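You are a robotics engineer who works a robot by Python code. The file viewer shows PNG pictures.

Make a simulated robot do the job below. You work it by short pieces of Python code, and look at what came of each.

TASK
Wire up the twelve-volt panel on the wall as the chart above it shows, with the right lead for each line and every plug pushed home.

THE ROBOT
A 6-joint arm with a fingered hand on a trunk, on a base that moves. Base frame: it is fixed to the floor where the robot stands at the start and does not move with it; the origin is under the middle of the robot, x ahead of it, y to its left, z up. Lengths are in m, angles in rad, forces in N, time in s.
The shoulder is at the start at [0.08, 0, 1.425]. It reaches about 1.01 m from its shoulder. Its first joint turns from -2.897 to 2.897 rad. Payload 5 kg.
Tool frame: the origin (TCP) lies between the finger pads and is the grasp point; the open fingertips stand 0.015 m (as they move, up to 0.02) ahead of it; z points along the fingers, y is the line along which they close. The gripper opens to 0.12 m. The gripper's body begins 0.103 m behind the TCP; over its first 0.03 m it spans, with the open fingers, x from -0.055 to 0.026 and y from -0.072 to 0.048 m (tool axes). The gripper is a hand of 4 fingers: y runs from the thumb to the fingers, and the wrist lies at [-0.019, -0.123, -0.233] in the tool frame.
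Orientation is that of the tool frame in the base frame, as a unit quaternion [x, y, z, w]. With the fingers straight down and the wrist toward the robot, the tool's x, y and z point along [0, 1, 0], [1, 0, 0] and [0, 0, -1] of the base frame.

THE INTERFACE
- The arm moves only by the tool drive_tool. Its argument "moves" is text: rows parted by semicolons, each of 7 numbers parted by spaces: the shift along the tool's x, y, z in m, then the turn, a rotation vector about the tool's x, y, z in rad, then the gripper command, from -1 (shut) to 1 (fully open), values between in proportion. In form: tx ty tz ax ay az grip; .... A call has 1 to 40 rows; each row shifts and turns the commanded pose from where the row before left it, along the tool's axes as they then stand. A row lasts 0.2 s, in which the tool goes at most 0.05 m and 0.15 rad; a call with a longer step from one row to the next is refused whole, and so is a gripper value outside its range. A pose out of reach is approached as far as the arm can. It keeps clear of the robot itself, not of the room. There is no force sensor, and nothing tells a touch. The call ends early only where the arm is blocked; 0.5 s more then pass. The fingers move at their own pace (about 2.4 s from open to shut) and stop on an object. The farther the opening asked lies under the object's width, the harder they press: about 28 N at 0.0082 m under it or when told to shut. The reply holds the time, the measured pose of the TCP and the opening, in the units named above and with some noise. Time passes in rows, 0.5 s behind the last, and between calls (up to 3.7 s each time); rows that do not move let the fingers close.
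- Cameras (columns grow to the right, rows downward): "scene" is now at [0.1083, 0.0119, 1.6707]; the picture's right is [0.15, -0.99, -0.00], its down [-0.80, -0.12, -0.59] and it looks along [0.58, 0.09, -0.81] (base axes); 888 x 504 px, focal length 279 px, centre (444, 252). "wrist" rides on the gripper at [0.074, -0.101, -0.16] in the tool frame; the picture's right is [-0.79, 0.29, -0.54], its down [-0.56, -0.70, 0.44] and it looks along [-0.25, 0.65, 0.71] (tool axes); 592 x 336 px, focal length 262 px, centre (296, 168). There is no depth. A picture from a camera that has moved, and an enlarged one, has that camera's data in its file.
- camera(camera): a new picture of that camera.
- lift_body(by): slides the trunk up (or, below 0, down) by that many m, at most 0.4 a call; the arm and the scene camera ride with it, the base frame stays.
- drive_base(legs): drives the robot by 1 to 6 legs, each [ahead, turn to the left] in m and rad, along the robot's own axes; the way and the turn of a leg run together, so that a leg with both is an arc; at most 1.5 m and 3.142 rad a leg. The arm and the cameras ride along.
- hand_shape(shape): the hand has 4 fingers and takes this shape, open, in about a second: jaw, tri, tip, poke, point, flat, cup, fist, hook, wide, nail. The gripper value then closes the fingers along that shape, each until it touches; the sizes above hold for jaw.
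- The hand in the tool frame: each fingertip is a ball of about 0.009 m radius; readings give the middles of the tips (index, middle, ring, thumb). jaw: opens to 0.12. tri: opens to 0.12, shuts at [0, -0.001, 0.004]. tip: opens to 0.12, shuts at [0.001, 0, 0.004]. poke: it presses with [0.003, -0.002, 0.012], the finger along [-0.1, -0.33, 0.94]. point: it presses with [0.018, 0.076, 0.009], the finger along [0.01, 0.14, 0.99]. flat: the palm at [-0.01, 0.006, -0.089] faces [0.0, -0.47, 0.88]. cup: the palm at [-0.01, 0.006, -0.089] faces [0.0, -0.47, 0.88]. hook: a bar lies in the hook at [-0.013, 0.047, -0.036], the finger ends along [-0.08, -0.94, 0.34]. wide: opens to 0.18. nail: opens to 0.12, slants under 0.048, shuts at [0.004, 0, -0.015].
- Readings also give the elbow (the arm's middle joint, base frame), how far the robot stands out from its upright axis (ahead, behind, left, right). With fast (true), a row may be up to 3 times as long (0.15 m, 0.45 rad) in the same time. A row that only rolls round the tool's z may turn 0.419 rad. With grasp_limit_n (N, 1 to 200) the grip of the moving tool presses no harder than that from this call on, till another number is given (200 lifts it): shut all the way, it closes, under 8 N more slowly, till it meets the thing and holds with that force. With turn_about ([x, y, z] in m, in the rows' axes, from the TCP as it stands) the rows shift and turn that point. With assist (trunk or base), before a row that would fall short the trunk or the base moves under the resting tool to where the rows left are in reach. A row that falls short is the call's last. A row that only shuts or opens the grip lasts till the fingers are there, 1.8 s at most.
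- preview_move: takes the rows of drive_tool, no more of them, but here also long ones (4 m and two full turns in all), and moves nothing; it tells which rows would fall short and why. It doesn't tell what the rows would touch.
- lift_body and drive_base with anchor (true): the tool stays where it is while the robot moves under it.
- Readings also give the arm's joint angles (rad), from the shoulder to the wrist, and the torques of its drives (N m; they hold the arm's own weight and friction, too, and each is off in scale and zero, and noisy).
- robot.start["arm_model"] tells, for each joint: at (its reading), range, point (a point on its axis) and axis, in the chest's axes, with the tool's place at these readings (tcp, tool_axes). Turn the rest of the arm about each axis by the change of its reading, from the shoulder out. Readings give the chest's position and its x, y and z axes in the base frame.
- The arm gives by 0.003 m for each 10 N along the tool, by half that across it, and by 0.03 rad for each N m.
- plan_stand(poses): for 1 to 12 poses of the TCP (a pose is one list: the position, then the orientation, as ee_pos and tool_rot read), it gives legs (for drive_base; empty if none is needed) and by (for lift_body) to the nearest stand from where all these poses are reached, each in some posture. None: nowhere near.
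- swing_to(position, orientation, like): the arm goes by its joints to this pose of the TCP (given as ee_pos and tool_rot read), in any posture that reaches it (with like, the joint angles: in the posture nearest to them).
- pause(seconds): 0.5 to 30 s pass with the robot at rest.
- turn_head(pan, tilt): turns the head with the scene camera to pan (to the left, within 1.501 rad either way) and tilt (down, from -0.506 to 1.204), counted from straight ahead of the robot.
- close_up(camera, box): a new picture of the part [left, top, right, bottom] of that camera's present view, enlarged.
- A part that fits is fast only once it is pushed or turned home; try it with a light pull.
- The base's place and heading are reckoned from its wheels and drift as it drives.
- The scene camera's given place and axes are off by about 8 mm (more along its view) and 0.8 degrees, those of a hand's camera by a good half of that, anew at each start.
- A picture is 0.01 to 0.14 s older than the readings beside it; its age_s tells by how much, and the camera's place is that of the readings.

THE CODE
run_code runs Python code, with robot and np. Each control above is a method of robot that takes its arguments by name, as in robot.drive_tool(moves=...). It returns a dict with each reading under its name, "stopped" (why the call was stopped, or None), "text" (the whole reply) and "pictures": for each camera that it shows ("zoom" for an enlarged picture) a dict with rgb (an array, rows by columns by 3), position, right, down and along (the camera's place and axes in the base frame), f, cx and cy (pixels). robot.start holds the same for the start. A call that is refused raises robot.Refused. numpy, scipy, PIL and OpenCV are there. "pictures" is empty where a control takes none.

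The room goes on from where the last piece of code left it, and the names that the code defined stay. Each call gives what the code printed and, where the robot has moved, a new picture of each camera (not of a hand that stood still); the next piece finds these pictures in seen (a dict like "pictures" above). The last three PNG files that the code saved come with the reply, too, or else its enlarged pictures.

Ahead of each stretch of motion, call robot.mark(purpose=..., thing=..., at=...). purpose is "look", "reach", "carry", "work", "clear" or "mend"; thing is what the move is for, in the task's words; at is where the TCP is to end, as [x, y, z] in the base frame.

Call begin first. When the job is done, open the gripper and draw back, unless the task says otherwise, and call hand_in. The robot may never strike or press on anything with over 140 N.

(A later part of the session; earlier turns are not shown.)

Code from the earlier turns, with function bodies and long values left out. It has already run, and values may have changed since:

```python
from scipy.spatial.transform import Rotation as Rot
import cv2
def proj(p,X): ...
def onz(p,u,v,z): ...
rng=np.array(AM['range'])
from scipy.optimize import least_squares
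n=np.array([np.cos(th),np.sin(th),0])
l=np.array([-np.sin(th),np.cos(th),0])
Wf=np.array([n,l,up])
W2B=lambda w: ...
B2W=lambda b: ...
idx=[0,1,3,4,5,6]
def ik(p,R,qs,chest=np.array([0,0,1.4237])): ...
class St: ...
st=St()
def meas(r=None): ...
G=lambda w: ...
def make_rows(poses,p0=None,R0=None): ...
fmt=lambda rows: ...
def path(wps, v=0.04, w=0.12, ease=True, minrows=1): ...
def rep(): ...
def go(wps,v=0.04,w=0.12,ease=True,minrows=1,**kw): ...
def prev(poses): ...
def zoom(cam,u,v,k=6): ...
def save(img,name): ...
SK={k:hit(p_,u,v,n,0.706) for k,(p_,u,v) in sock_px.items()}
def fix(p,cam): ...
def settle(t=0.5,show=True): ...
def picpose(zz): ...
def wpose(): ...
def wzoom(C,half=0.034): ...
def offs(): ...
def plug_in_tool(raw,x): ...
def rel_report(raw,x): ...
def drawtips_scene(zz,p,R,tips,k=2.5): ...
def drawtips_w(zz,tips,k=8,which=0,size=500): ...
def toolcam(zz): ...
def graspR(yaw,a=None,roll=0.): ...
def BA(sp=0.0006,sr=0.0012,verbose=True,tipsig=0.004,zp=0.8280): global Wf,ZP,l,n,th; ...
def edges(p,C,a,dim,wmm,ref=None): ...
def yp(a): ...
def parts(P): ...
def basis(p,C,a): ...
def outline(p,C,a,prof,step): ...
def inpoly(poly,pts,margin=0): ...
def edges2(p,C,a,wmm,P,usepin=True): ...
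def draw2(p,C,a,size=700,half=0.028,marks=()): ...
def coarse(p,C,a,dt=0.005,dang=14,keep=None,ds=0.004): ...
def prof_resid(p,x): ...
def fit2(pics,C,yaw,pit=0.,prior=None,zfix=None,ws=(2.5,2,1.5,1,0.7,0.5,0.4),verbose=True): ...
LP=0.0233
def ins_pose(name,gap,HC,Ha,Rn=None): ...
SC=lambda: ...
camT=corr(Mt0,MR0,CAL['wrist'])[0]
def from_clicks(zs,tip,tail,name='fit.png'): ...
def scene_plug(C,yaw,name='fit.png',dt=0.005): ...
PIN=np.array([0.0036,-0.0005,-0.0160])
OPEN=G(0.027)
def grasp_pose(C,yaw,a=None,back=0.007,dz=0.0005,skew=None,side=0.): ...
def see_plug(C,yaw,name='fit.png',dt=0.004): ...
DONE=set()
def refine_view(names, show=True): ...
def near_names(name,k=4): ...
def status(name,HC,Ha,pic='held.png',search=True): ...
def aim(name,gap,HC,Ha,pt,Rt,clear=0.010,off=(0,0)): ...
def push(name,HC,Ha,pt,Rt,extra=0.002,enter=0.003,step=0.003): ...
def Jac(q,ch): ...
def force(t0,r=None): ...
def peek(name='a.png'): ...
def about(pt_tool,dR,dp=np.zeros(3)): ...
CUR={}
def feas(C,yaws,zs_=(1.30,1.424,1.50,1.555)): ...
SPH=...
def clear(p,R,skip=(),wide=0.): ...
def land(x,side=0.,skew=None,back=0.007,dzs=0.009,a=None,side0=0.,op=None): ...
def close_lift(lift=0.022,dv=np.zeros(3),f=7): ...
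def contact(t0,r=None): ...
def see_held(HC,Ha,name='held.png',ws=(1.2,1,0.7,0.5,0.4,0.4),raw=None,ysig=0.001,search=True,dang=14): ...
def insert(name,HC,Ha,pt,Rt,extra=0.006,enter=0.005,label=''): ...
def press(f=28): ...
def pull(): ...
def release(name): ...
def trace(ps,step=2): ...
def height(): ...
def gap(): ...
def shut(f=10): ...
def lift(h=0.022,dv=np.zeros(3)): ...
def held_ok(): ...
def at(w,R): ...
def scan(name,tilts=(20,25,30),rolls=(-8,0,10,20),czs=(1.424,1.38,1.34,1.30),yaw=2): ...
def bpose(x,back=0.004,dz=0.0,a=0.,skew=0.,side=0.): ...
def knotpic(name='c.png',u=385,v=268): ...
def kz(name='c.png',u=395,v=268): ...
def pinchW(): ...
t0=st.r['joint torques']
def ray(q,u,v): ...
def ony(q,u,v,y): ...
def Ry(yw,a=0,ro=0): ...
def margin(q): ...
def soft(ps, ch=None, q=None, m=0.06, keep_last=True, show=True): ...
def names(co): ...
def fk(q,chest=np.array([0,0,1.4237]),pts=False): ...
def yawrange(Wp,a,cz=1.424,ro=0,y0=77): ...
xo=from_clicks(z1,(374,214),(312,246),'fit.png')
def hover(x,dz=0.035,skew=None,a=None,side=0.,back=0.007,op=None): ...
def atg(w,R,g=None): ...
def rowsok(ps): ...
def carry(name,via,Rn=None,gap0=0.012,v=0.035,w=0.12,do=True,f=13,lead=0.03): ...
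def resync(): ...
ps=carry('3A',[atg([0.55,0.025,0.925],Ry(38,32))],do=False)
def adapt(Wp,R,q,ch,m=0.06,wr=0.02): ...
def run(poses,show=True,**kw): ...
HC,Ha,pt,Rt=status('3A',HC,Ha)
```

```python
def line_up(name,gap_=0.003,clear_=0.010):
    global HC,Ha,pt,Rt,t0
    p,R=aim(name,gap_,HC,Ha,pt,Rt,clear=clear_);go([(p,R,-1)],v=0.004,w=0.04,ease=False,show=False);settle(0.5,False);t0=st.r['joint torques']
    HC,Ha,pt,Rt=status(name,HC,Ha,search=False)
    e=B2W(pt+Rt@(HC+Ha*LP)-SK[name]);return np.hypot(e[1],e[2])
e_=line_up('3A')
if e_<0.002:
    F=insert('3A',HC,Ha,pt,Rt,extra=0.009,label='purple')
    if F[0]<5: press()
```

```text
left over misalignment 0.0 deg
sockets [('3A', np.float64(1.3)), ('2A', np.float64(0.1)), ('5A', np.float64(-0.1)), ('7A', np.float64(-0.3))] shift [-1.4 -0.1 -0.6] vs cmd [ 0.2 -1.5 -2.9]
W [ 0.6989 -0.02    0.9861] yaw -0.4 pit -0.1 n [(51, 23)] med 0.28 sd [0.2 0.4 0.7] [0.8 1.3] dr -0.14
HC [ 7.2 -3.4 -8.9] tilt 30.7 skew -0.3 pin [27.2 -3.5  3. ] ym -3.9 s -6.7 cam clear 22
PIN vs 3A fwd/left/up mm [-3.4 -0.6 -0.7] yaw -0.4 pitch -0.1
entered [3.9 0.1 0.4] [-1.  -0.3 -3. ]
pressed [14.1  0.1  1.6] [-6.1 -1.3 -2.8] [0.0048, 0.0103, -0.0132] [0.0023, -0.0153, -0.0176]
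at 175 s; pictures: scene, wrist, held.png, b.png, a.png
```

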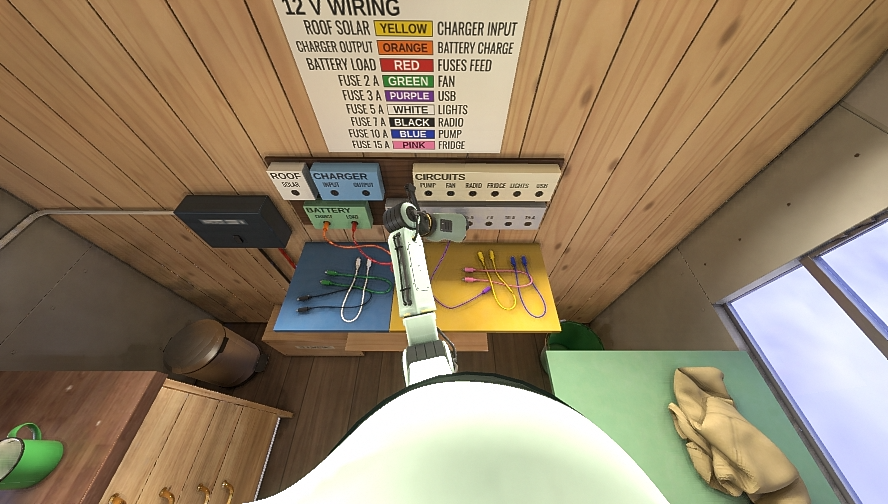

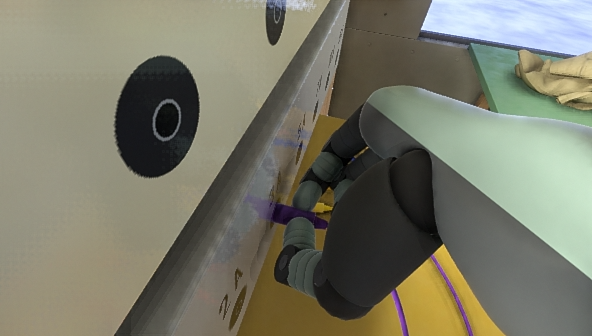

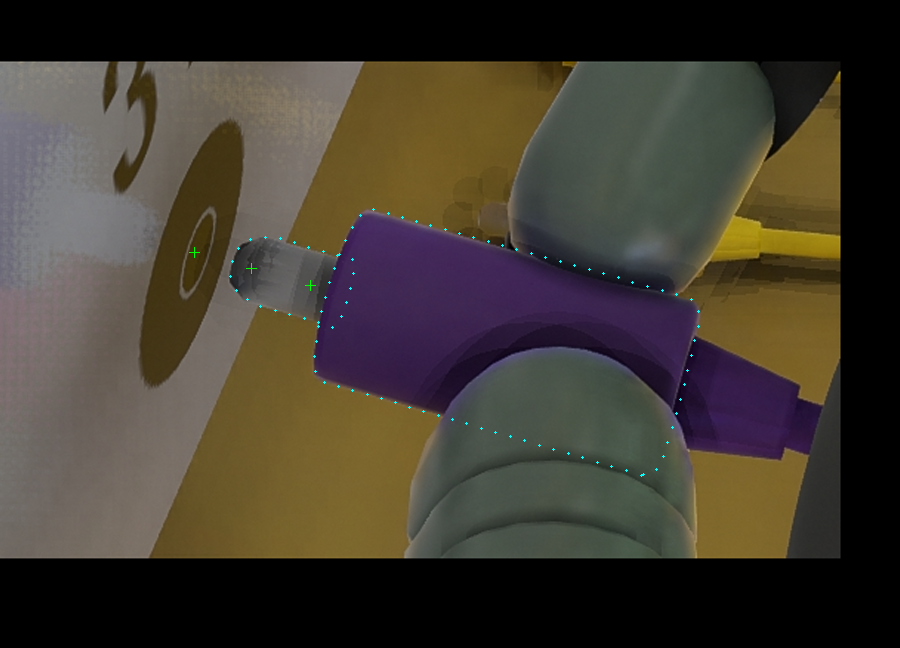

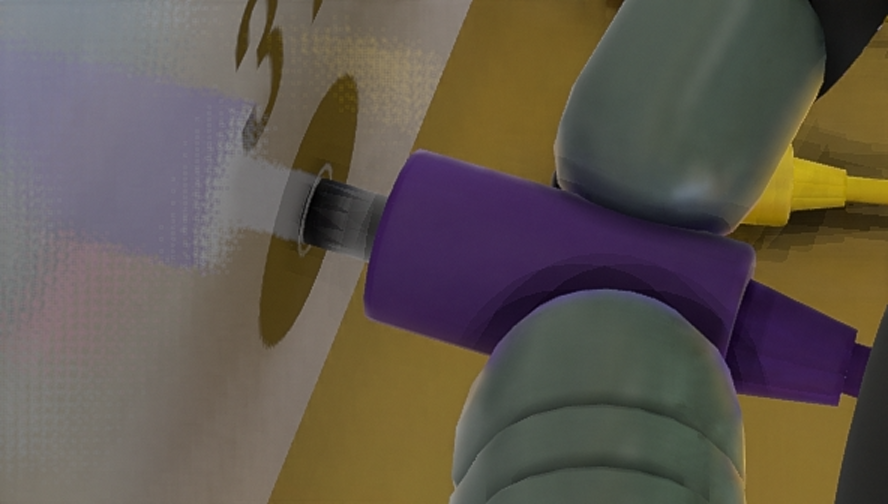

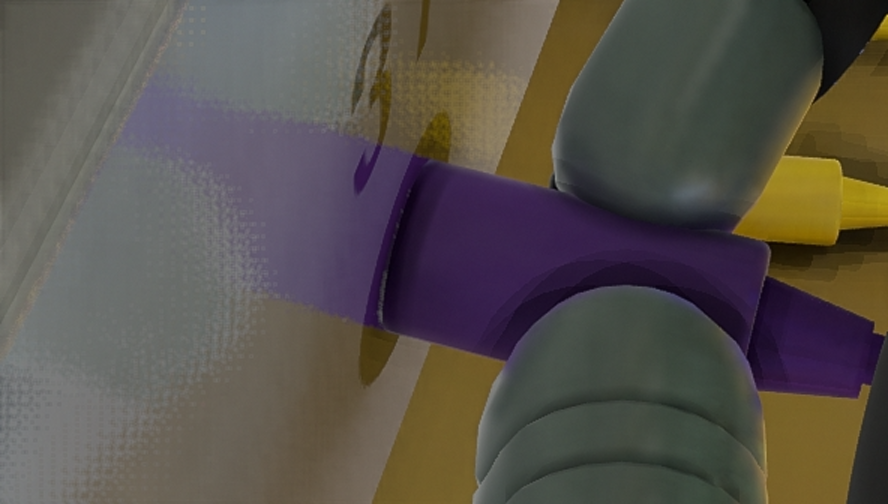

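```python
pull();DONE.add('3A');release('3A')
p_,R_=wpose();sc=SC();uv=proj(sc,p_+R_@camT);z1=zoom('scene',*uv,6);q_=fix(z1,'scene');im=z1['rgb'].copy()
u,v=proj(q_,p_+R_@camT);cv2.circle(im,(int(u),int(v)),3,(255,0,0),-1);u2,v2=proj(q_,p_+R_@camT+l*0.02);cv2.circle(im,(int(u2),int(v2)),3,(0,255,0),-1);save(im,'a.png')
# knot by two views
Rk=Ry(69,31);pk=W2B(np.array([0.5031,0.0615,0.8444]));qw=toolcam(dict(f=261.6,cx=296.,cy=168.))
def tri(rays):
    M=np.zeros((3,3));b=np.zeros(3)
    for o,d in rays:
        d=d/np.linalg.norm(d);P_=np.eye(3)-np.outer(d,d);M+=P_;b+=P_@o
    return np.linalg.solve(M,b)
for (uw,vw),(us,vs) in (((172,22),(394.5,262.5)),((172,85),(393,274))):
    o,d=ray(qw,uw,vw);print(B2W(tri([(pk+Rk@o,Rk@d),ray(sc,us,vs)])).round(3))
```

```text
pull [-0.6  0.   1.7] [ 1.  -1.8 -3.7]
[0.6   0.147 0.946]
[0.582 0.155 0.909]
at 178 s; pictures: scene, wrist, b.png, a.png
```

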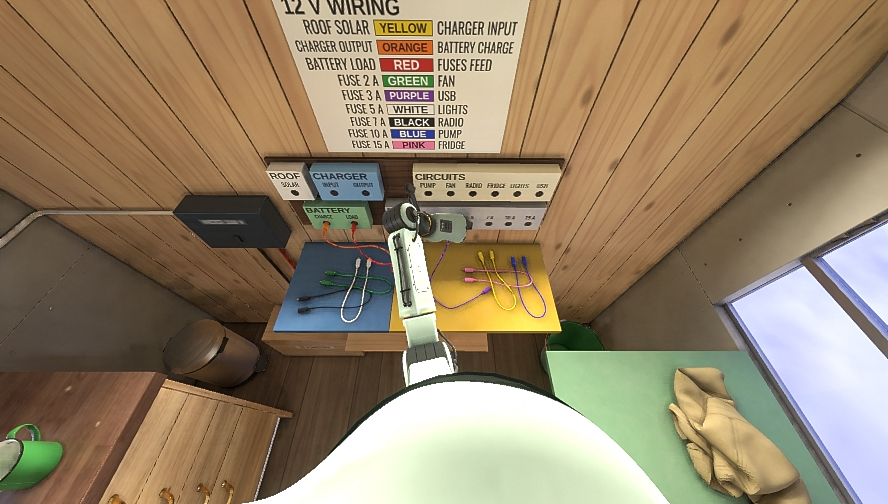

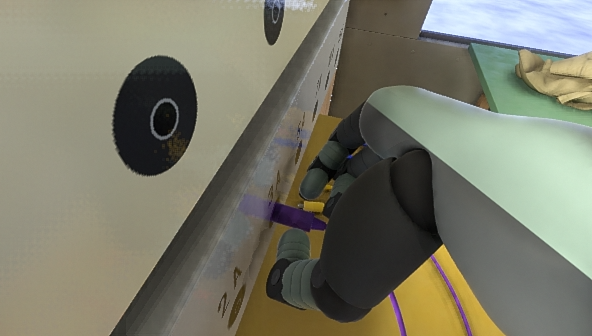

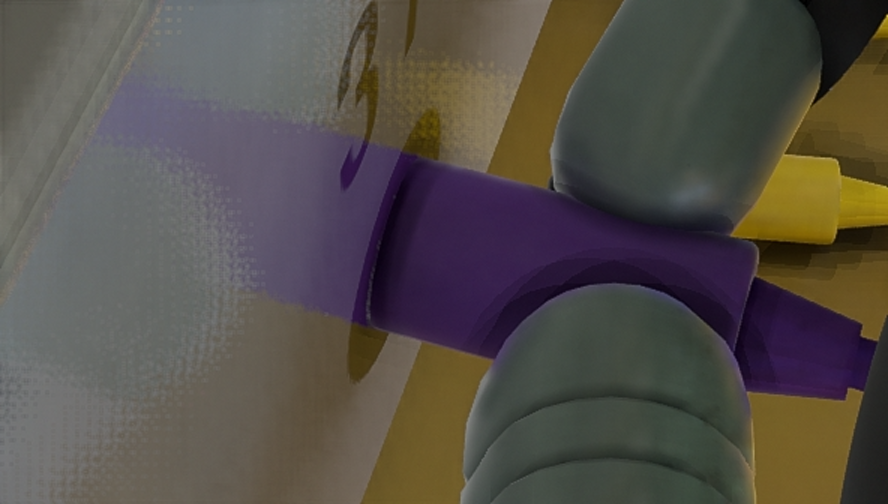

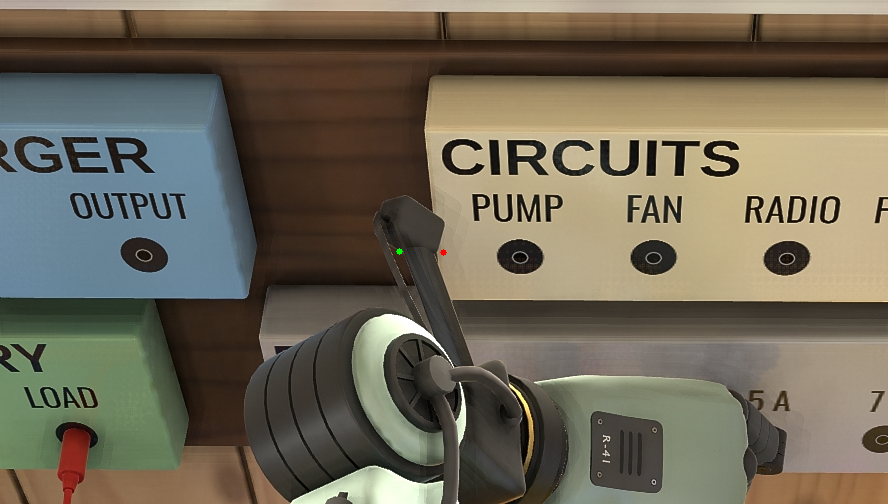

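```python
w0=pinchW()
wps=[atg(w0+[-0.022,0,0.03],st.R),atg([0.60,0.02,1.03],Ry(0,33)),atg([0.535,0.10,0.96],Ry(-12,33),G(0.04)),atg([0.55,0.175,0.868],Ry(-22,33),G(0.05))]
ps=soft(path(wps,v=0.035,w=0.12),m=0.04);trace(ps,2)
robot.mark(purpose='reach',thing='free orange plug for OUTPUT',at=grasp_pose(xo[:3],xo[3],skew=np.radians(26),a=np.radians(33))[0].round(3).tolist())
run(ps)
xo,raw=see_plug(xo[:3],xo[3],'fit.png')
```

```text
lean [0, 0, 0, 0, 0, 0, 0, 1, 3, 3, 3, 1, 0] max dq [0.08 0.07 0.   0.17 0.05 0.06 0.14] end q [-0.89  0.37  0.    1.25 -0.79 -1.97  2.7 ]
ik err max 0.0000 q min [-0.89  0.14  0.    1.25 -0.93 -1.97  1.73] q max [-0.38  0.37  0.    2.01 -0.75 -1.66  2.7 ]
  pinch [ 0.699 -0.021  1.007] cam [0.685 0.077 1.164] wrist [0.57 0.1  1.18]
  pinch [ 0.654 -0.012  1.028] cam [0.637 0.086 1.185] wrist [0.52 0.11 1.2 ]
  pinch [0.595 0.024 1.03 ] cam [0.575 0.122 1.186] wrist [0.46 0.15 1.2 ]
  pinch [0.551 0.066 0.998] cam [0.541 0.166 1.154] wrist [0.43 0.2  1.17]
  pinch [0.535 0.109 0.95 ] cam [0.528 0.209 1.107] wrist [0.42 0.25 1.12]
  pinch [0.54  0.15  0.901] cam [0.541 0.249 1.059] wrist [0.44 0.3  1.07]
  pinch [0.55  0.175 0.868] cam [0.567 0.274 1.025] wrist [0.47 0.34 1.04]
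  pinch [0.55  0.175 0.868] cam [0.567 0.274 1.025] wrist [0.47 0.34 1.04]
t 181.4 W [0.5561 0.1722 0.8507] err mm [ 1.  -0.2 -1.9] rot err [ 0.0033 -0.0009 -0.0052] open 0.0493 q [-0.88  0.38  0.    1.24 -0.78 -1.96  2.71] chestz 1.4251
W [0.6908 0.0789 0.8281] yaw -55.8 pit -0.0 n [(66, 5)] med 0.41 sd [0.1 0.2 0. ] [0.3 0.1] dr 0.01
at 181 s; pictures: scene, wrist, fit.png
```

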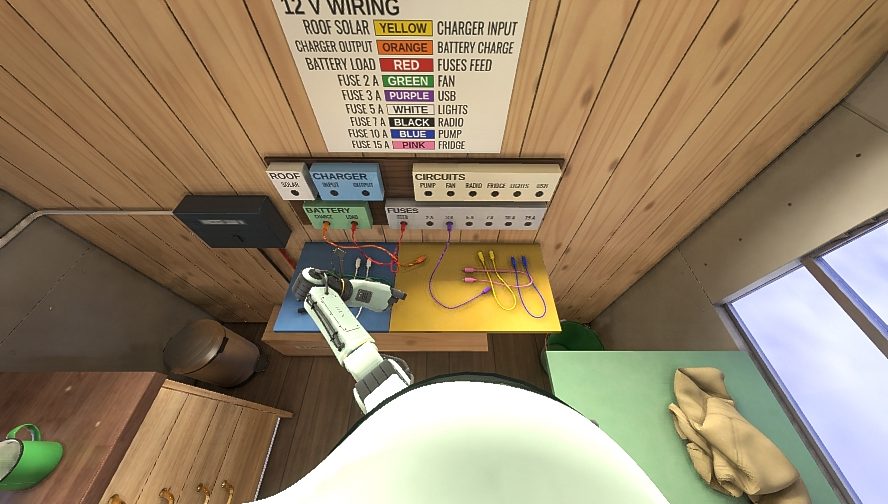

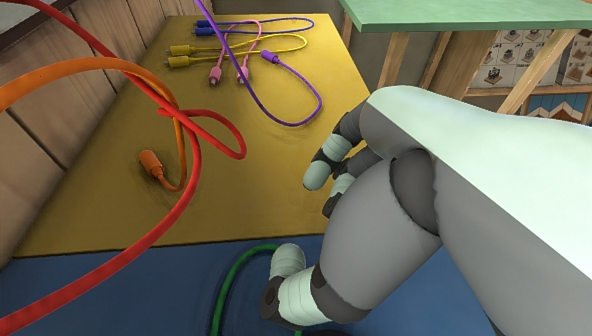

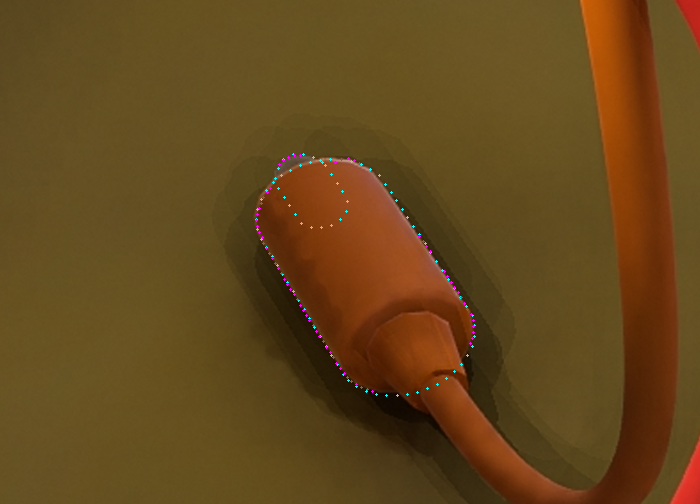

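```python
zw=zoom('wrist',148,130,2);save(cv2.resize(zw['rgb'],None,fx=1.5,fy=1.5,interpolation=cv2.INTER_CUBIC),'a.png')
zs=zoom('scene',385,255,6);save(zs['rgb'],'b.png')
```

```text
at 181 s; pictures: a.png, b.png
```

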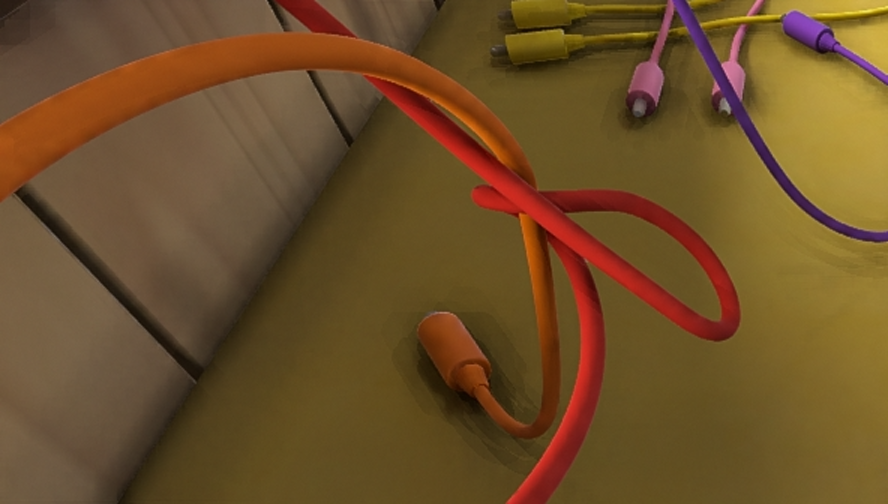

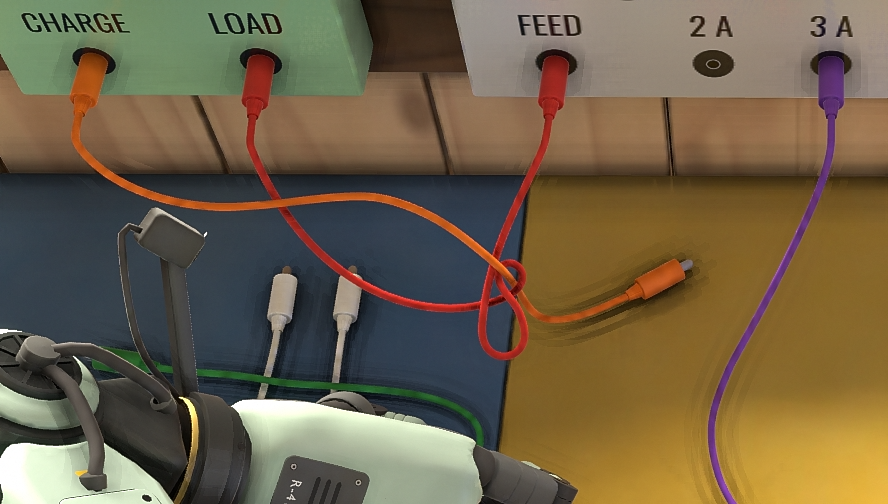

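```python
def curve3(q1,pts1,q2,poly2,s1=1.):
    P2=np.array(poly2,float);t=np.linspace(0,len(P2)-1,400);D2=np.c_[np.interp(t,np.arange(len(P2)),P2[:,0]),np.interp(t,np.arange(len(P2)),P2[:,1])]
    out=[];j0=0
    for u,v in pts1:
        o,d=ray(q1,u/s1,v/s1);d/=np.linalg.norm(d);best=None
        for j in range(j0,400):
            o2,d2=ray(q2,*D2[j]);c=np.cross(d,d2);e=abs((o2-o)@c)/np.linalg.norm(c)
            if best is None or e<best[0]-2e-4: best=(e,j,tri([(o,d),(o2,d2)]))
        j0=best[1];out.append(np.r_[B2W(best[2]),best[0]])
    return np.array(out).round(3)
qw_=fix(zw,'wrist');qs_=fix(zs,'scene')
print(curve3(qw_,[(0,165),(150,85),(300,52),(400,70),(480,125),(525,190),(545,290),(548,390),(530,430),(500,415)],qs_,[(120,183),(220,206),(360,197),(430,215),(490,258),(515,285),(535,313),(560,317),(630,295)],1.5))
print(curve3(qw_,[(300,5),(420,105),(530,200),(640,285),(720,328),(725,280),(640,205)],qs_,[(548,130),(520,195),(495,265),(483,320),(488,348),(505,356),(522,340),(518,310),(500,285)],1.5))
print(curve3(qw_,[(530,495),(580,410),(592,320),(575,265)],qs_,[(290,215),(350,275),(420,303),(480,305),(515,290)],1.5))
```

```text
[[0.63  0.215 0.988 0.   ]
 [0.626 0.201 0.987 0.   ]
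 [0.623 0.183 0.981 0.   ]
 [0.619 0.172 0.973 0.   ]
 [0.617 0.16  0.958 0.   ]
 [0.617 0.153 0.942 0.   ]
 [0.623 0.148 0.914 0.   ]
 [0.633 0.146 0.881 0.   ]
 [0.64  0.148 0.869 0.   ]
 [0.664 0.117 0.839 0.   ]]
[[0.644 0.144 0.97  0.   ]
 [0.629 0.151 0.957 0.   ]
 [0.615 0.158 0.943 0.   ]
 [0.6   0.163 0.927 0.   ]
 [0.588 0.16  0.912 0.   ]
 [0.587 0.149 0.915 0.   ]
 [0.601 0.145 0.932 0.   ]]
[[0.612 0.204 0.922 0.   ]
 [0.603 0.197 0.934 0.   ]
 [0.608 0.169 0.925 0.   ]
 [0.612 0.156 0.926 0.   ]]
at 181 s; pictures: none, as the robot has not moved
```

```python
A33=np.radians(33);SKo=np.radians(26)
h=hover(xo,0.019,skew=SKo,a=A33,back=0.012,op=G(0.034))
wps=[atg([0.60,0.163,0.862],Ry(-26,33),G(0.05)),atg([0.643,0.138,0.856],Ry(-29,33),G(0.046)),h]
ps=soft(path(wps,v=0.018,w=0.1),m=0.04);trace(ps,3)
t0=st.r['joint torques']
run(ps);height()
xo2,raw=see_plug(xo[:3],xo[3],'fit.png',dt=0.008);rel_report(raw,xo2)
```

```text
lean [0, 0, 0, 0, 0, 0, 0, 0, 0, 0, 0] max dq [0.03 0.05 0.   0.08 0.01 0.04 0.02] end q [-0.62  0.7   0.    0.62 -0.77 -1.66  2.82]
ik err max 0.0000 q min [-0.88  0.39  0.    0.62 -0.78 -1.96  2.71] q max [-0.62  0.7   0.    1.22 -0.75 -1.66  2.83]
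  pinch [0.557 0.174 0.867] cam [0.575 0.273 1.024] wrist [0.48 0.34 1.04]
  pinch [0.605 0.161 0.861] cam [0.629 0.259 1.018] wrist [0.54 0.33 1.03]
  pinch [0.649 0.133 0.855] cam [0.678 0.229 1.012] wrist [0.59 0.31 1.02]
  pinch [0.68  0.095 0.848] cam [0.71  0.191 1.005] wrist [0.62 0.27 1.02]
  pinch [0.684 0.089 0.847] cam [0.714 0.185 1.004] wrist [0.63 0.26 1.02]
t 184.1 W [0.69   0.0843 0.8291] err mm [ 1.2 -1.2 -2.6] rot err [-0.0063  0.0002 -0.0005] open 0.0363 q [-0.62  0.71  0.    0.59 -0.78 -1.65  2.83] chestz 1.425
pinch height over plug axis 18.5 [-1.31, 26.22, -1.51, 9.88, -1.76, -0.99, -0.29]
W [0.6879 0.0869 0.8281] yaw -46.0 pit -0.0 n [(12, 0)] med 1.19 sd [8.1 5.9 0. ] [3.3 0.1] dr -0.00
tip 0 fwd/left/up mm [  3.  -28.7  17.3]
tip 3 fwd/left/up mm [-12.5  25.6  15.9]
at 184 s; pictures: scene, wrist, fit.png
```

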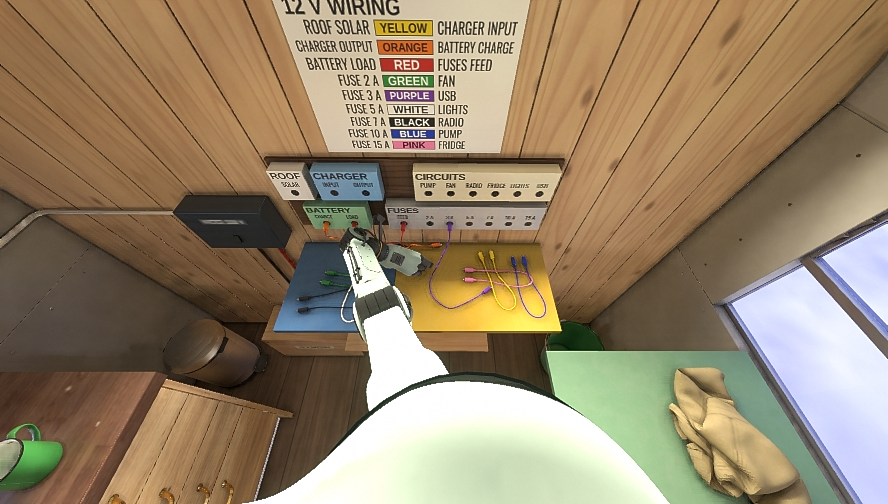

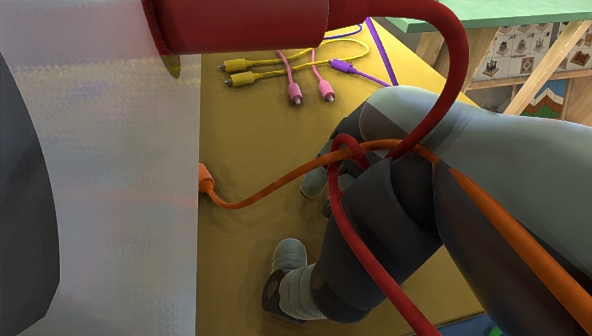

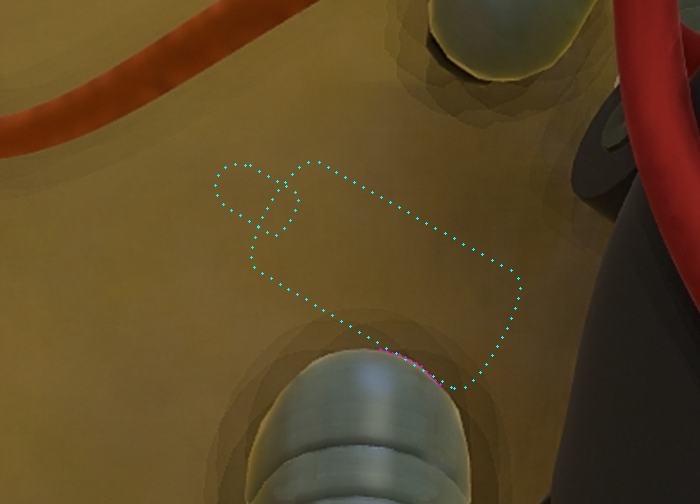

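```python
wps=[atg([0.643,0.138,0.852],Ry(-29,33),G(0.04)),atg([0.59,0.163,0.858],Ry(-26,33),G(0.04)),atg([0.535,0.16,0.868],Ry(-18,33),G(0.035))]
ps=soft(path(wps,v=0.025,w=0.1),m=0.04)
robot.mark(purpose='mend',thing='back out from the red knot to take the orange plug from its other side',at=ps[-1][0].round(3).tolist())
run(ps)
zs=zoom('scene',400,255,6);save(zs['rgb'],'b.png')
```

```text
lean [0, 0, 0, 0, 0, 0, 0, 0, 0] max dq [0.04 0.09 0.   0.16 0.02 0.05 0.07] end q [-0.89  0.28  0.    1.38 -0.81 -1.95  2.62]
t 186.4 W [0.5419 0.1568 0.8525] err mm [ 1.7 -1.  -0.1] rot err [-0.0005  0.0005 -0.0048] open 0.0347 q [-0.89  0.28  0.    1.38 -0.81 -1.95  2.62] chestz 1.425
at 186 s; pictures: scene, wrist, b.png
```

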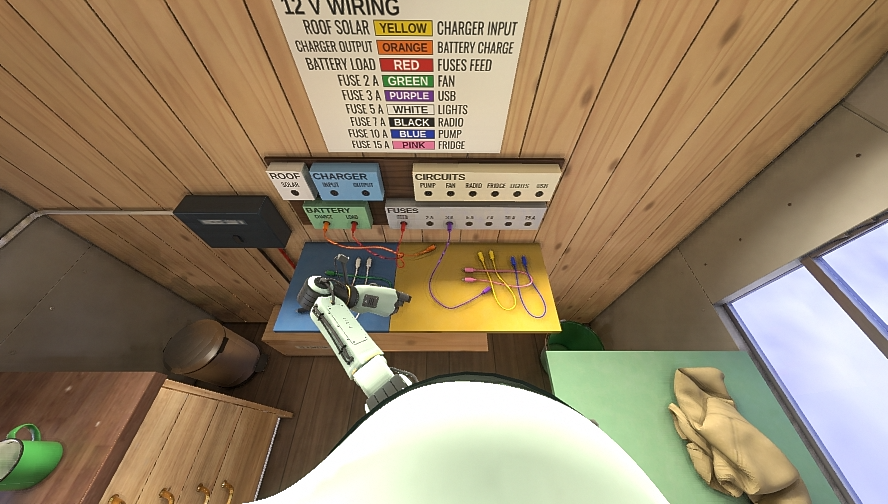

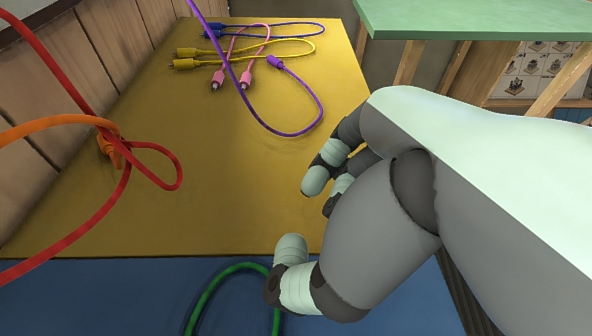

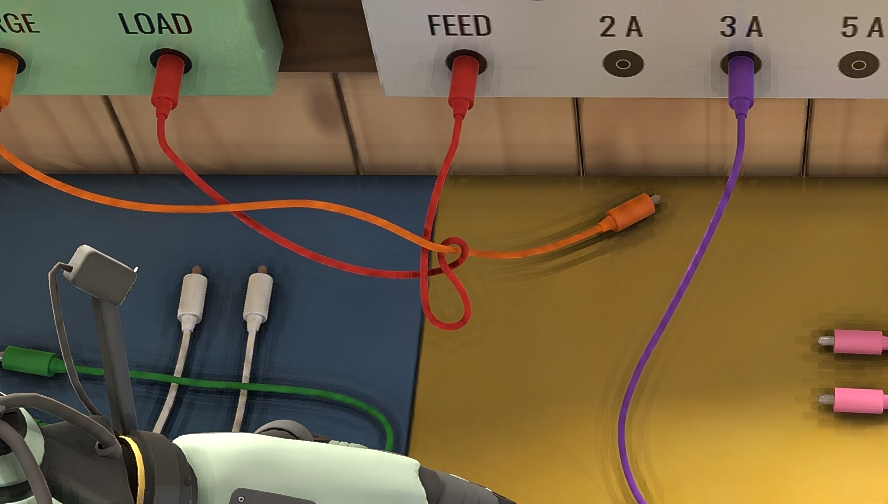

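```python
def hull_pts():
    poly=np.array([(0.052,-0.08),(0.05,-0.105),(0.014,-0.147),(-0.05,-0.2),(-0.11,-0.155),(-0.074,-0.103),(-0.06,-0.07)]);P=[]
    for i in range(len(poly)-1):
        for t in np.linspace(0,1,7)[:-1]:
            y,z=poly[i]*(1-t)+poly[i+1]*t
            for x in np.linspace(-0.058,0.028,7): P.append([x,y,z,0.])
    return P
HULL=hull_pts()
def hand_pts(op=0.027):
    d=(op-0.027)/2;P=list(HULL)
    for nm,(c_,r_) in SPH.items(): P.append([c_[0],c_[1]+(d if nm[:3]=='idx' else -d if nm[:3]=='thb' else 0),c_[2],r_/1000])
    P.append([0.008,0.052+d*0.7,-0.05,0.011]);P.append([0.01,0.05,-0.07,0.012])
    al=np.array([-0.25,0.65,0.71]);c=camT-al*0.012;P.append(list(c)+[0.017])
    for t in (0.3,0.6): P.append(list(c*(1-t)+np.array([0.015,-0.105,-0.185])*t)+[0.007])
    P.append([-0.019,-0.123,-0.233,0.05])
    return np.array(P)
BOXES={'fuses':([0.724,-0.325,0.959],[0.78,0.176,1.061]),'battery':([0.724,0.238,0.959],[0.78,0.43,1.061]),'circuits':([0.724,-0.322,1.088],[0.78,0.09,1.19]),'charger':([0.724,0.178,1.088],[0.78,0.475,1.19]),'board':([0.762,-0.35,0.94],[0.78,0.5,1.215]),'wall':([0.775,-1,0],[0.9,1,2]),'inverter':([0.69,0.555,0.89],[0.78,0.82,1.056])}
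def room(p,R,op=0.027,skip=()):
    H=hand_pts(op);X=np.array([B2W(p+R@h[:3]) for h in H]);out={}
    for k,(lo,hi) in BOXES.items():
        D=np.maximum(np.array(lo)-X,X-np.array(hi));d=np.where((D>0).any(1),np.linalg.norm(np.maximum(D,0),axis=1),D.max(1))-H[:,3];out[k]=d.min()
    for k in DONE:
        if k in skip: continue
        s=B2W(SK[k]);c=X.copy();c[:,1:]=s[1:];c[:,0]=np.clip(X[:,0],s[0]-0.035,s[0]);out[k]=(np.linalg.norm(X-c,axis=1)-0.0072-H[:,3]).min()
    return {k:int(round(v*1000)) for k,v in out.items() if v<0.025}
def rooms(ps,step=1,skip=()):
    w={}
    for i,(p,R,g) in enumerate(ps):
        for k,v in room(p,R,max(0.008,(g+1)*0.06),skip).items():
            if k not in w or v<w[k][0]: w[k]=(v,i)
    print('clearances (mm,row)',w)
xo=from_clicks(zs,(660,200),(600,230),'fit.png');CUR['orange1']=xo
for yw,a,ro in ((100,10,-15),(105,12,-20),(115,5,-20),(95,15,-12)):
    p_,R_,_=atg([0.682,0.103,0.855],Ry(yw,a,ro));print(yw,a,ro,room(p_,R_),ik(p_,R_,np.array([-0.17,.36,0,1.3,.37,-1.1,-.6]))[1].round(4))
```

```text
W [0.7406 0.0455 0.8281] yaw -55.7 pit -0.0 n [(53, 13)] med 0.22 sd [0.3 0.3 0. ] [1.2 0.1] dr -0.04
100 10 -15 {'fuses': 13, 'FEED': 18} 0.0
105 12 -20 {'fuses': 15, 'FEED': 23} 0.0
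115 5 -20 {'fuses': 5, 'FEED': 19} 0.0
95 15 -12 {'fuses': 12} 0.0
at 186 s; pictures: fit.png
```

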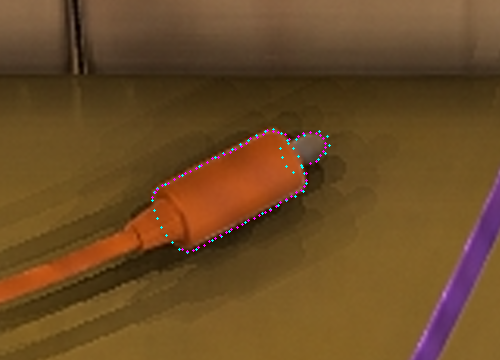

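```python
wps=[atg([0.52,0.125,0.885],Ry(30,20),G(0.035)),atg([0.54,0.09,0.885],Ry(80,8,-3),G(0.035)),atg([0.625,0.08,0.872],Ry(102,10,-16),G(0.04))]
ps=soft(path(wps,v=0.03,w=0.135),m=0.04);rooms(ps)
robot.mark(purpose='mend',thing='take the orange cable behind its plug to swing the plug out from under the fuse box',at=atg([0.682,0.103,0.855],Ry(102,10,-16))[0].round(3).tolist())
run(ps)
zw=zoom('wrist',260,130,2);save(cv2.resize(zw['rgb'],None,fx=1.5,fy=1.5,interpolation=cv2.INTER_CUBIC),'a.png')
```

```text
lean [0, 0, 0, 0, 0, 0, 0, 0, 0, 0, 0, 0, 0, 0, 0, 0, 0, 0, 0] max dq [0.07 0.06 0.   0.1  0.16 0.11 0.21] end q [-0.14  0.02  0.    1.73  0.41 -0.89 -0.29]
clearances (mm,row) {}
t 190.8 W [0.6301 0.0787 0.8541] err mm [ 0.1 -1.6 -2.3] rot err [ 0.001   0.0045 -0.0016] open 0.039 q [-0.14  0.02  0.    1.72  0.41 -0.89 -0.3 ] chestz 1.425
at 191 s; pictures: scene, wrist, a.png
```

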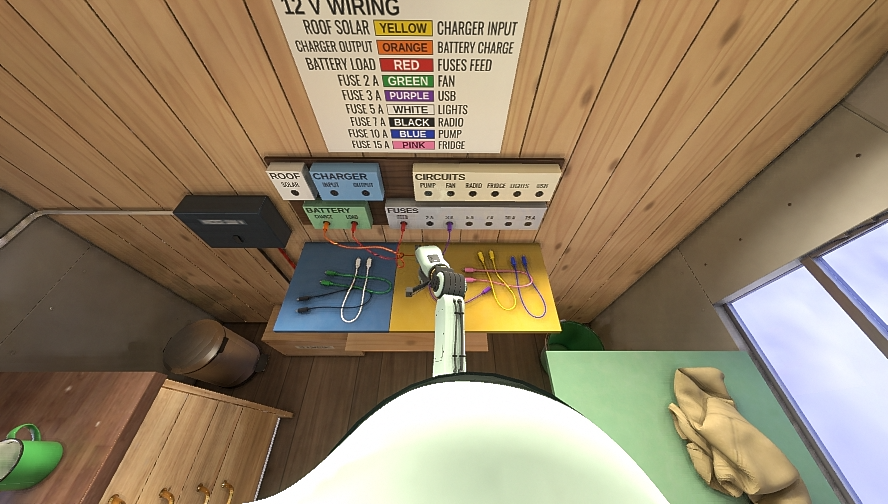

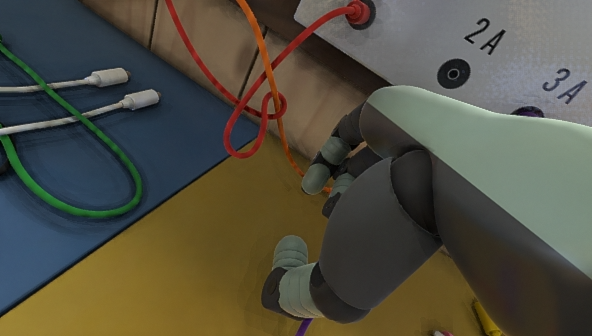

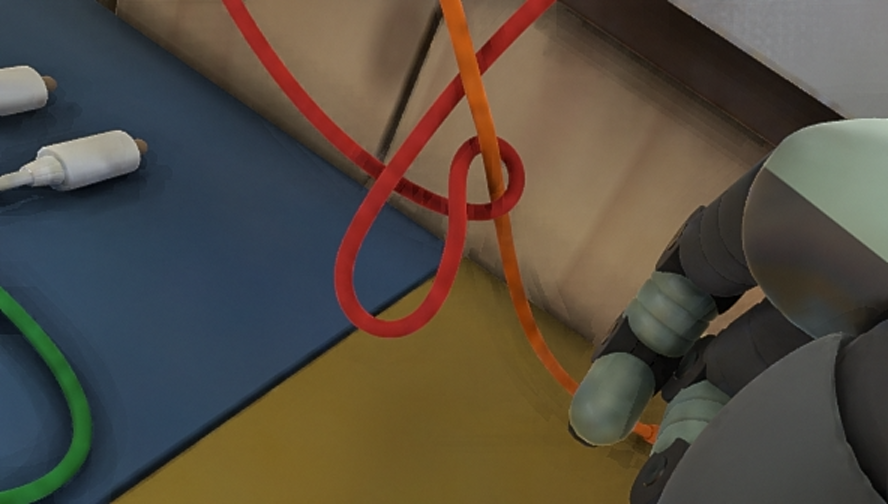

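```python
cv_=curve3(fix(zw,'wrist'),[(455,20),(478,110),(495,190),(508,260),(520,305),(535,345),(555,372),(575,390),(650,433)],fix(zs,'scene'),[(300,204),(350,210),(400,229),(440,248),(480,254),(520,254),(560,245),(600,229),(615,221)],1.5);print(cv_)
```

```text
[[0.642 0.158 0.943 0.   ]
 [0.644 0.146 0.929 0.   ]
 [0.653 0.137 0.912 0.   ]
 [0.665 0.129 0.892 0.   ]
 [0.675 0.122 0.876 0.   ]
 [0.686 0.113 0.861 0.   ]
 [0.694 0.104 0.852 0.   ]
 [0.701 0.095 0.846 0.   ]
 [0.724 0.064 0.834 0.   ]]
at 191 s; pictures: none, as the robot has not moved
```

```python
Rc=Ry(107,12,-24)
wps=[atg([0.672,0.082,0.866],Rc,G(0.034)),atg([0.690,0.100,0.856],Rc,G(0.03)),atg([0.692,0.106,0.853],Rc,G(0.027))]
ps=soft(path(wps,v=0.015,w=0.08),m=0.04);rooms(ps)
run(ps)
raw=zoom('wrist',296,200,4);save(cv2.resize(raw['rgb'],None,fx=1.5,fy=1.5,interpolation=cv2.INTER_CUBIC),'a.png')
p_,R_=wpose();print(((cv_[4:8,:3]@Wf-p_)@R_*1000).round(1))
```

```text
lean [0, 0, 0, 0, 0, 0, 0] max dq [0.02 0.03 0.   0.07 0.11 0.04 0.12] end q [-0.14  0.17  0.    1.41  0.72 -0.68 -0.63]
clearances (mm,row) {'fuses': (10, 4), '3A': (16, 3), 'FEED': (24, 6)}
t 192.6 W [0.6975 0.1079 0.8368] err mm [-1.3 -0.  -1.4] rot err [-0.0028  0.0045 -0.003 ] open 0.0267 q [-0.14  0.17  0.    1.41  0.72 -0.69 -0.63] chestz 1.425
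[[ 29.1   1.4 -37.1]
 [ 14.1   2.6 -22.9]
 [  1.3   3.6 -15.2]
 [-10.6   5.  -10.4]]
at 193 s; pictures: scene, wrist, a.png
```

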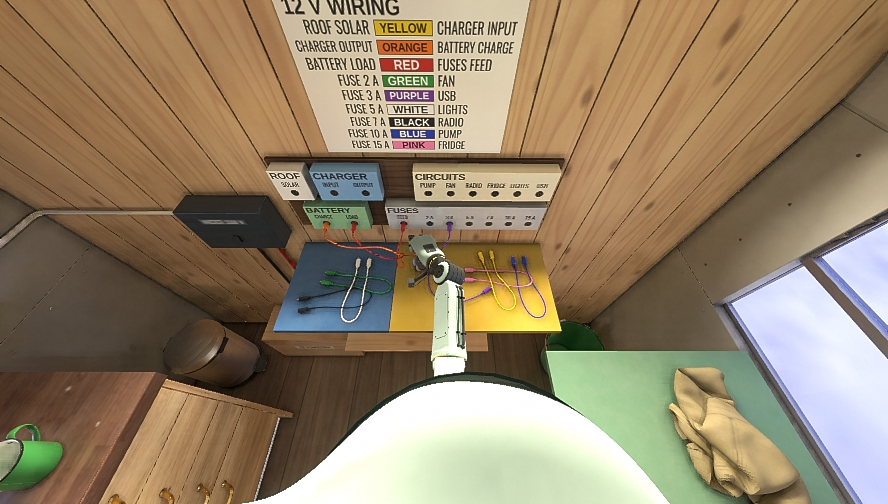

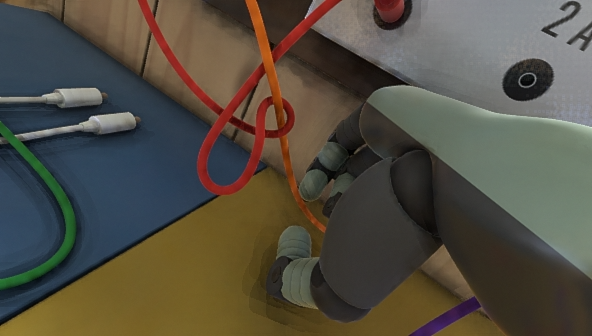

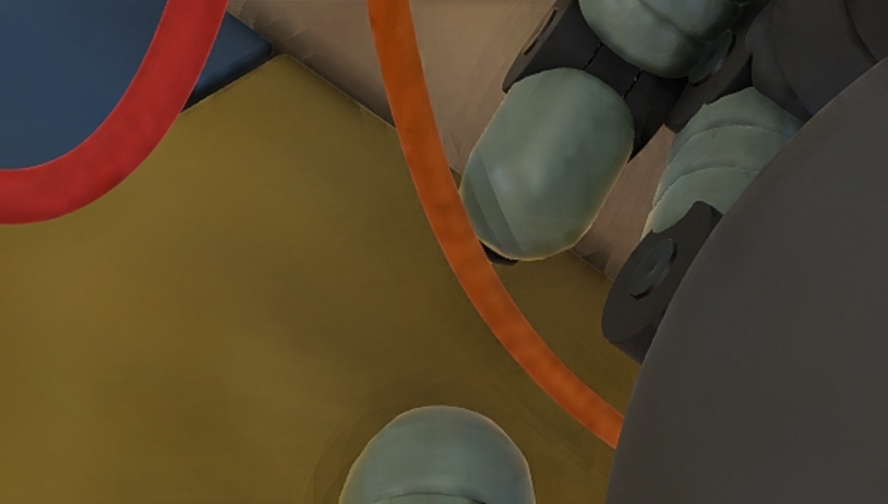

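```python
run([(st.p,st.R,-1.0)],grasp_limit_n=8,show=False);print(gap())
qs_=fix(zs,'scene');print([B2W(onz(qs_,u,v,0.824)).round(3) for u,v in ((622,420),(628,470),(640,500))])
wps=[atg([0.655,0.108,0.858],Ry(100,8,-14)),atg([0.60,0.125,0.868],Ry(68,2,-4)),atg([0.558,0.138,0.862],Ry(35,0,0)),atg([0.548,0.14,0.848],Ry(22,0,0))]
ps=soft(path(wps,v=0.02,w=0.1),m=0.04);rooms(ps)
robot.mark(purpose='mend',thing='swing the orange plug out to the front of the table',at=ps[-1][0].round(3).tolist())
run(ps);print(st.r['fingertips'])
zs2=zoom('scene',400,280,6);save(zs2['rgb'],'b.png')
```

```text
0.0194
[array([0.596, 0.047, 0.824]), array([0.563, 0.042, 0.824]), array([0.545, 0.035, 0.824])]
lean [0, 0, 0, 0, 0, 0, 0, 0, 0, 0, 0, 0, 0, 0, 0, 0, 0, 0, 0, 0] max dq [0.05 0.03 0.   0.07 0.18 0.09 0.18] end q [-0.72  0.24  0.    1.51 -0.66 -1.83  1.61]
clearances (mm,row) {'fuses': (14, 0), 'FEED': (20, 1)}
t 198.8 W [0.5458 0.1388 0.8311] err mm [ 0.9  0.6 -0.9] rot err [-0.0022  0.0018 -0.0012] open 0.0 q [-0.72  0.25  0.    1.51 -0.66 -1.83  1.6 ] chestz 1.425
[[0.0066, 0.0045, -0.0149], [-0.0112, -0.0016, -0.0692], [-0.0325, -0.0051, -0.0778], [0.0031, -0.0118, -0.0159]]
at 199 s; pictures: scene, wrist, b.png
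```

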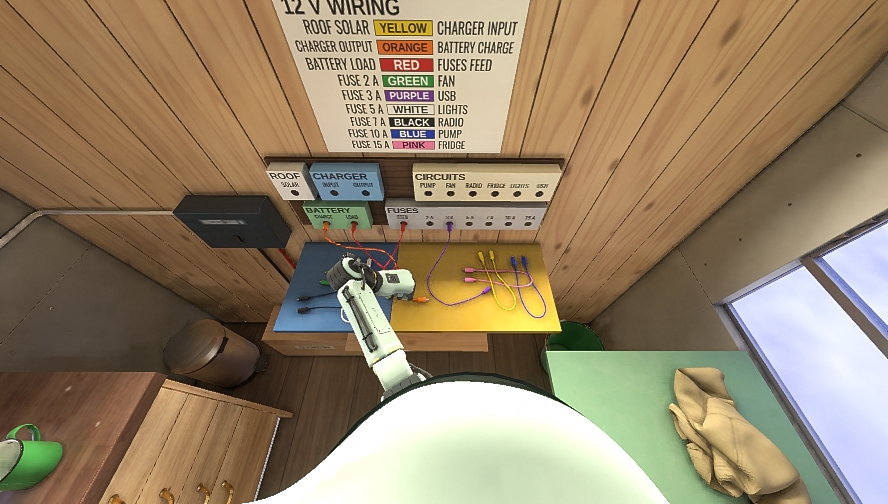

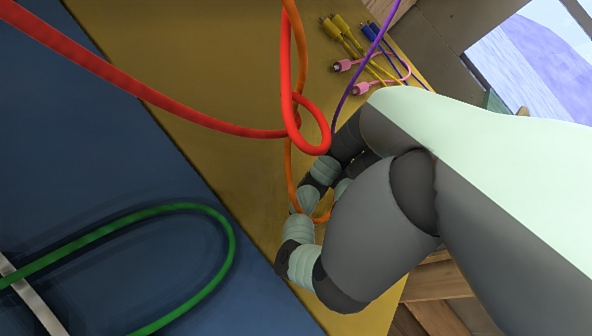

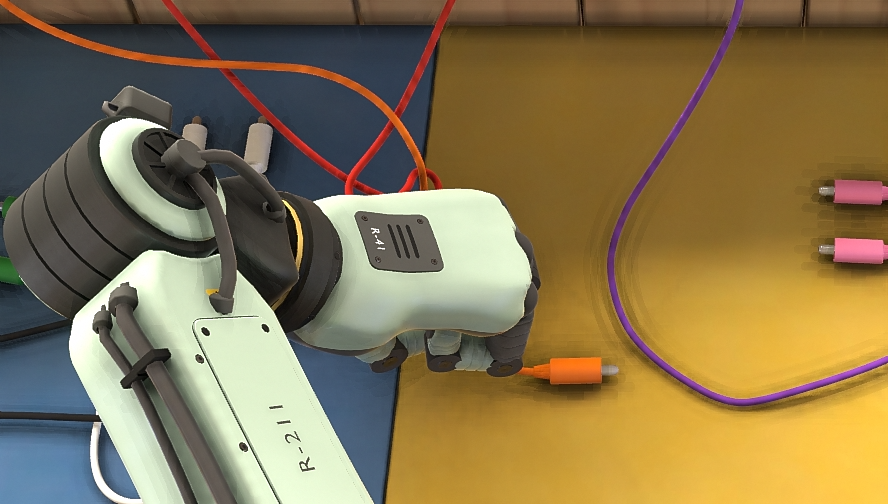

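```python
wps=[atg([0.578,0.132,0.845],Ry(15,0,0))]
ps=soft(path(wps,v=0.012,w=0.1),m=0.04);rooms(ps)
run(ps,show=False)
robot.mark(purpose='clear',thing='orange cable',at=st.p.round(3).tolist())
run([(st.p,st.R,OPEN)])
zs2=zoom('scene',400,280,6);save(zs2['rgb'],'b.png')
```

```text
lean [0, 0, 0] max dq [0.02 0.03 0.   0.05 0.   0.   0.03] end q [-0.68  0.34  0.    1.37 -0.65 -1.84  1.7 ]
clearances (mm,row) {}
t 201.1 W [0.575  0.1297 0.8268] err mm [ 0.4 -0.8 -2.2] rot err [ 0.0017  0.0061 -0.0027] open 0.0271 q [-0.67  0.34  0.    1.36 -0.64 -1.83  1.7 ] chestz 1.425
at 201 s; pictures: scene, wrist, b.png
```

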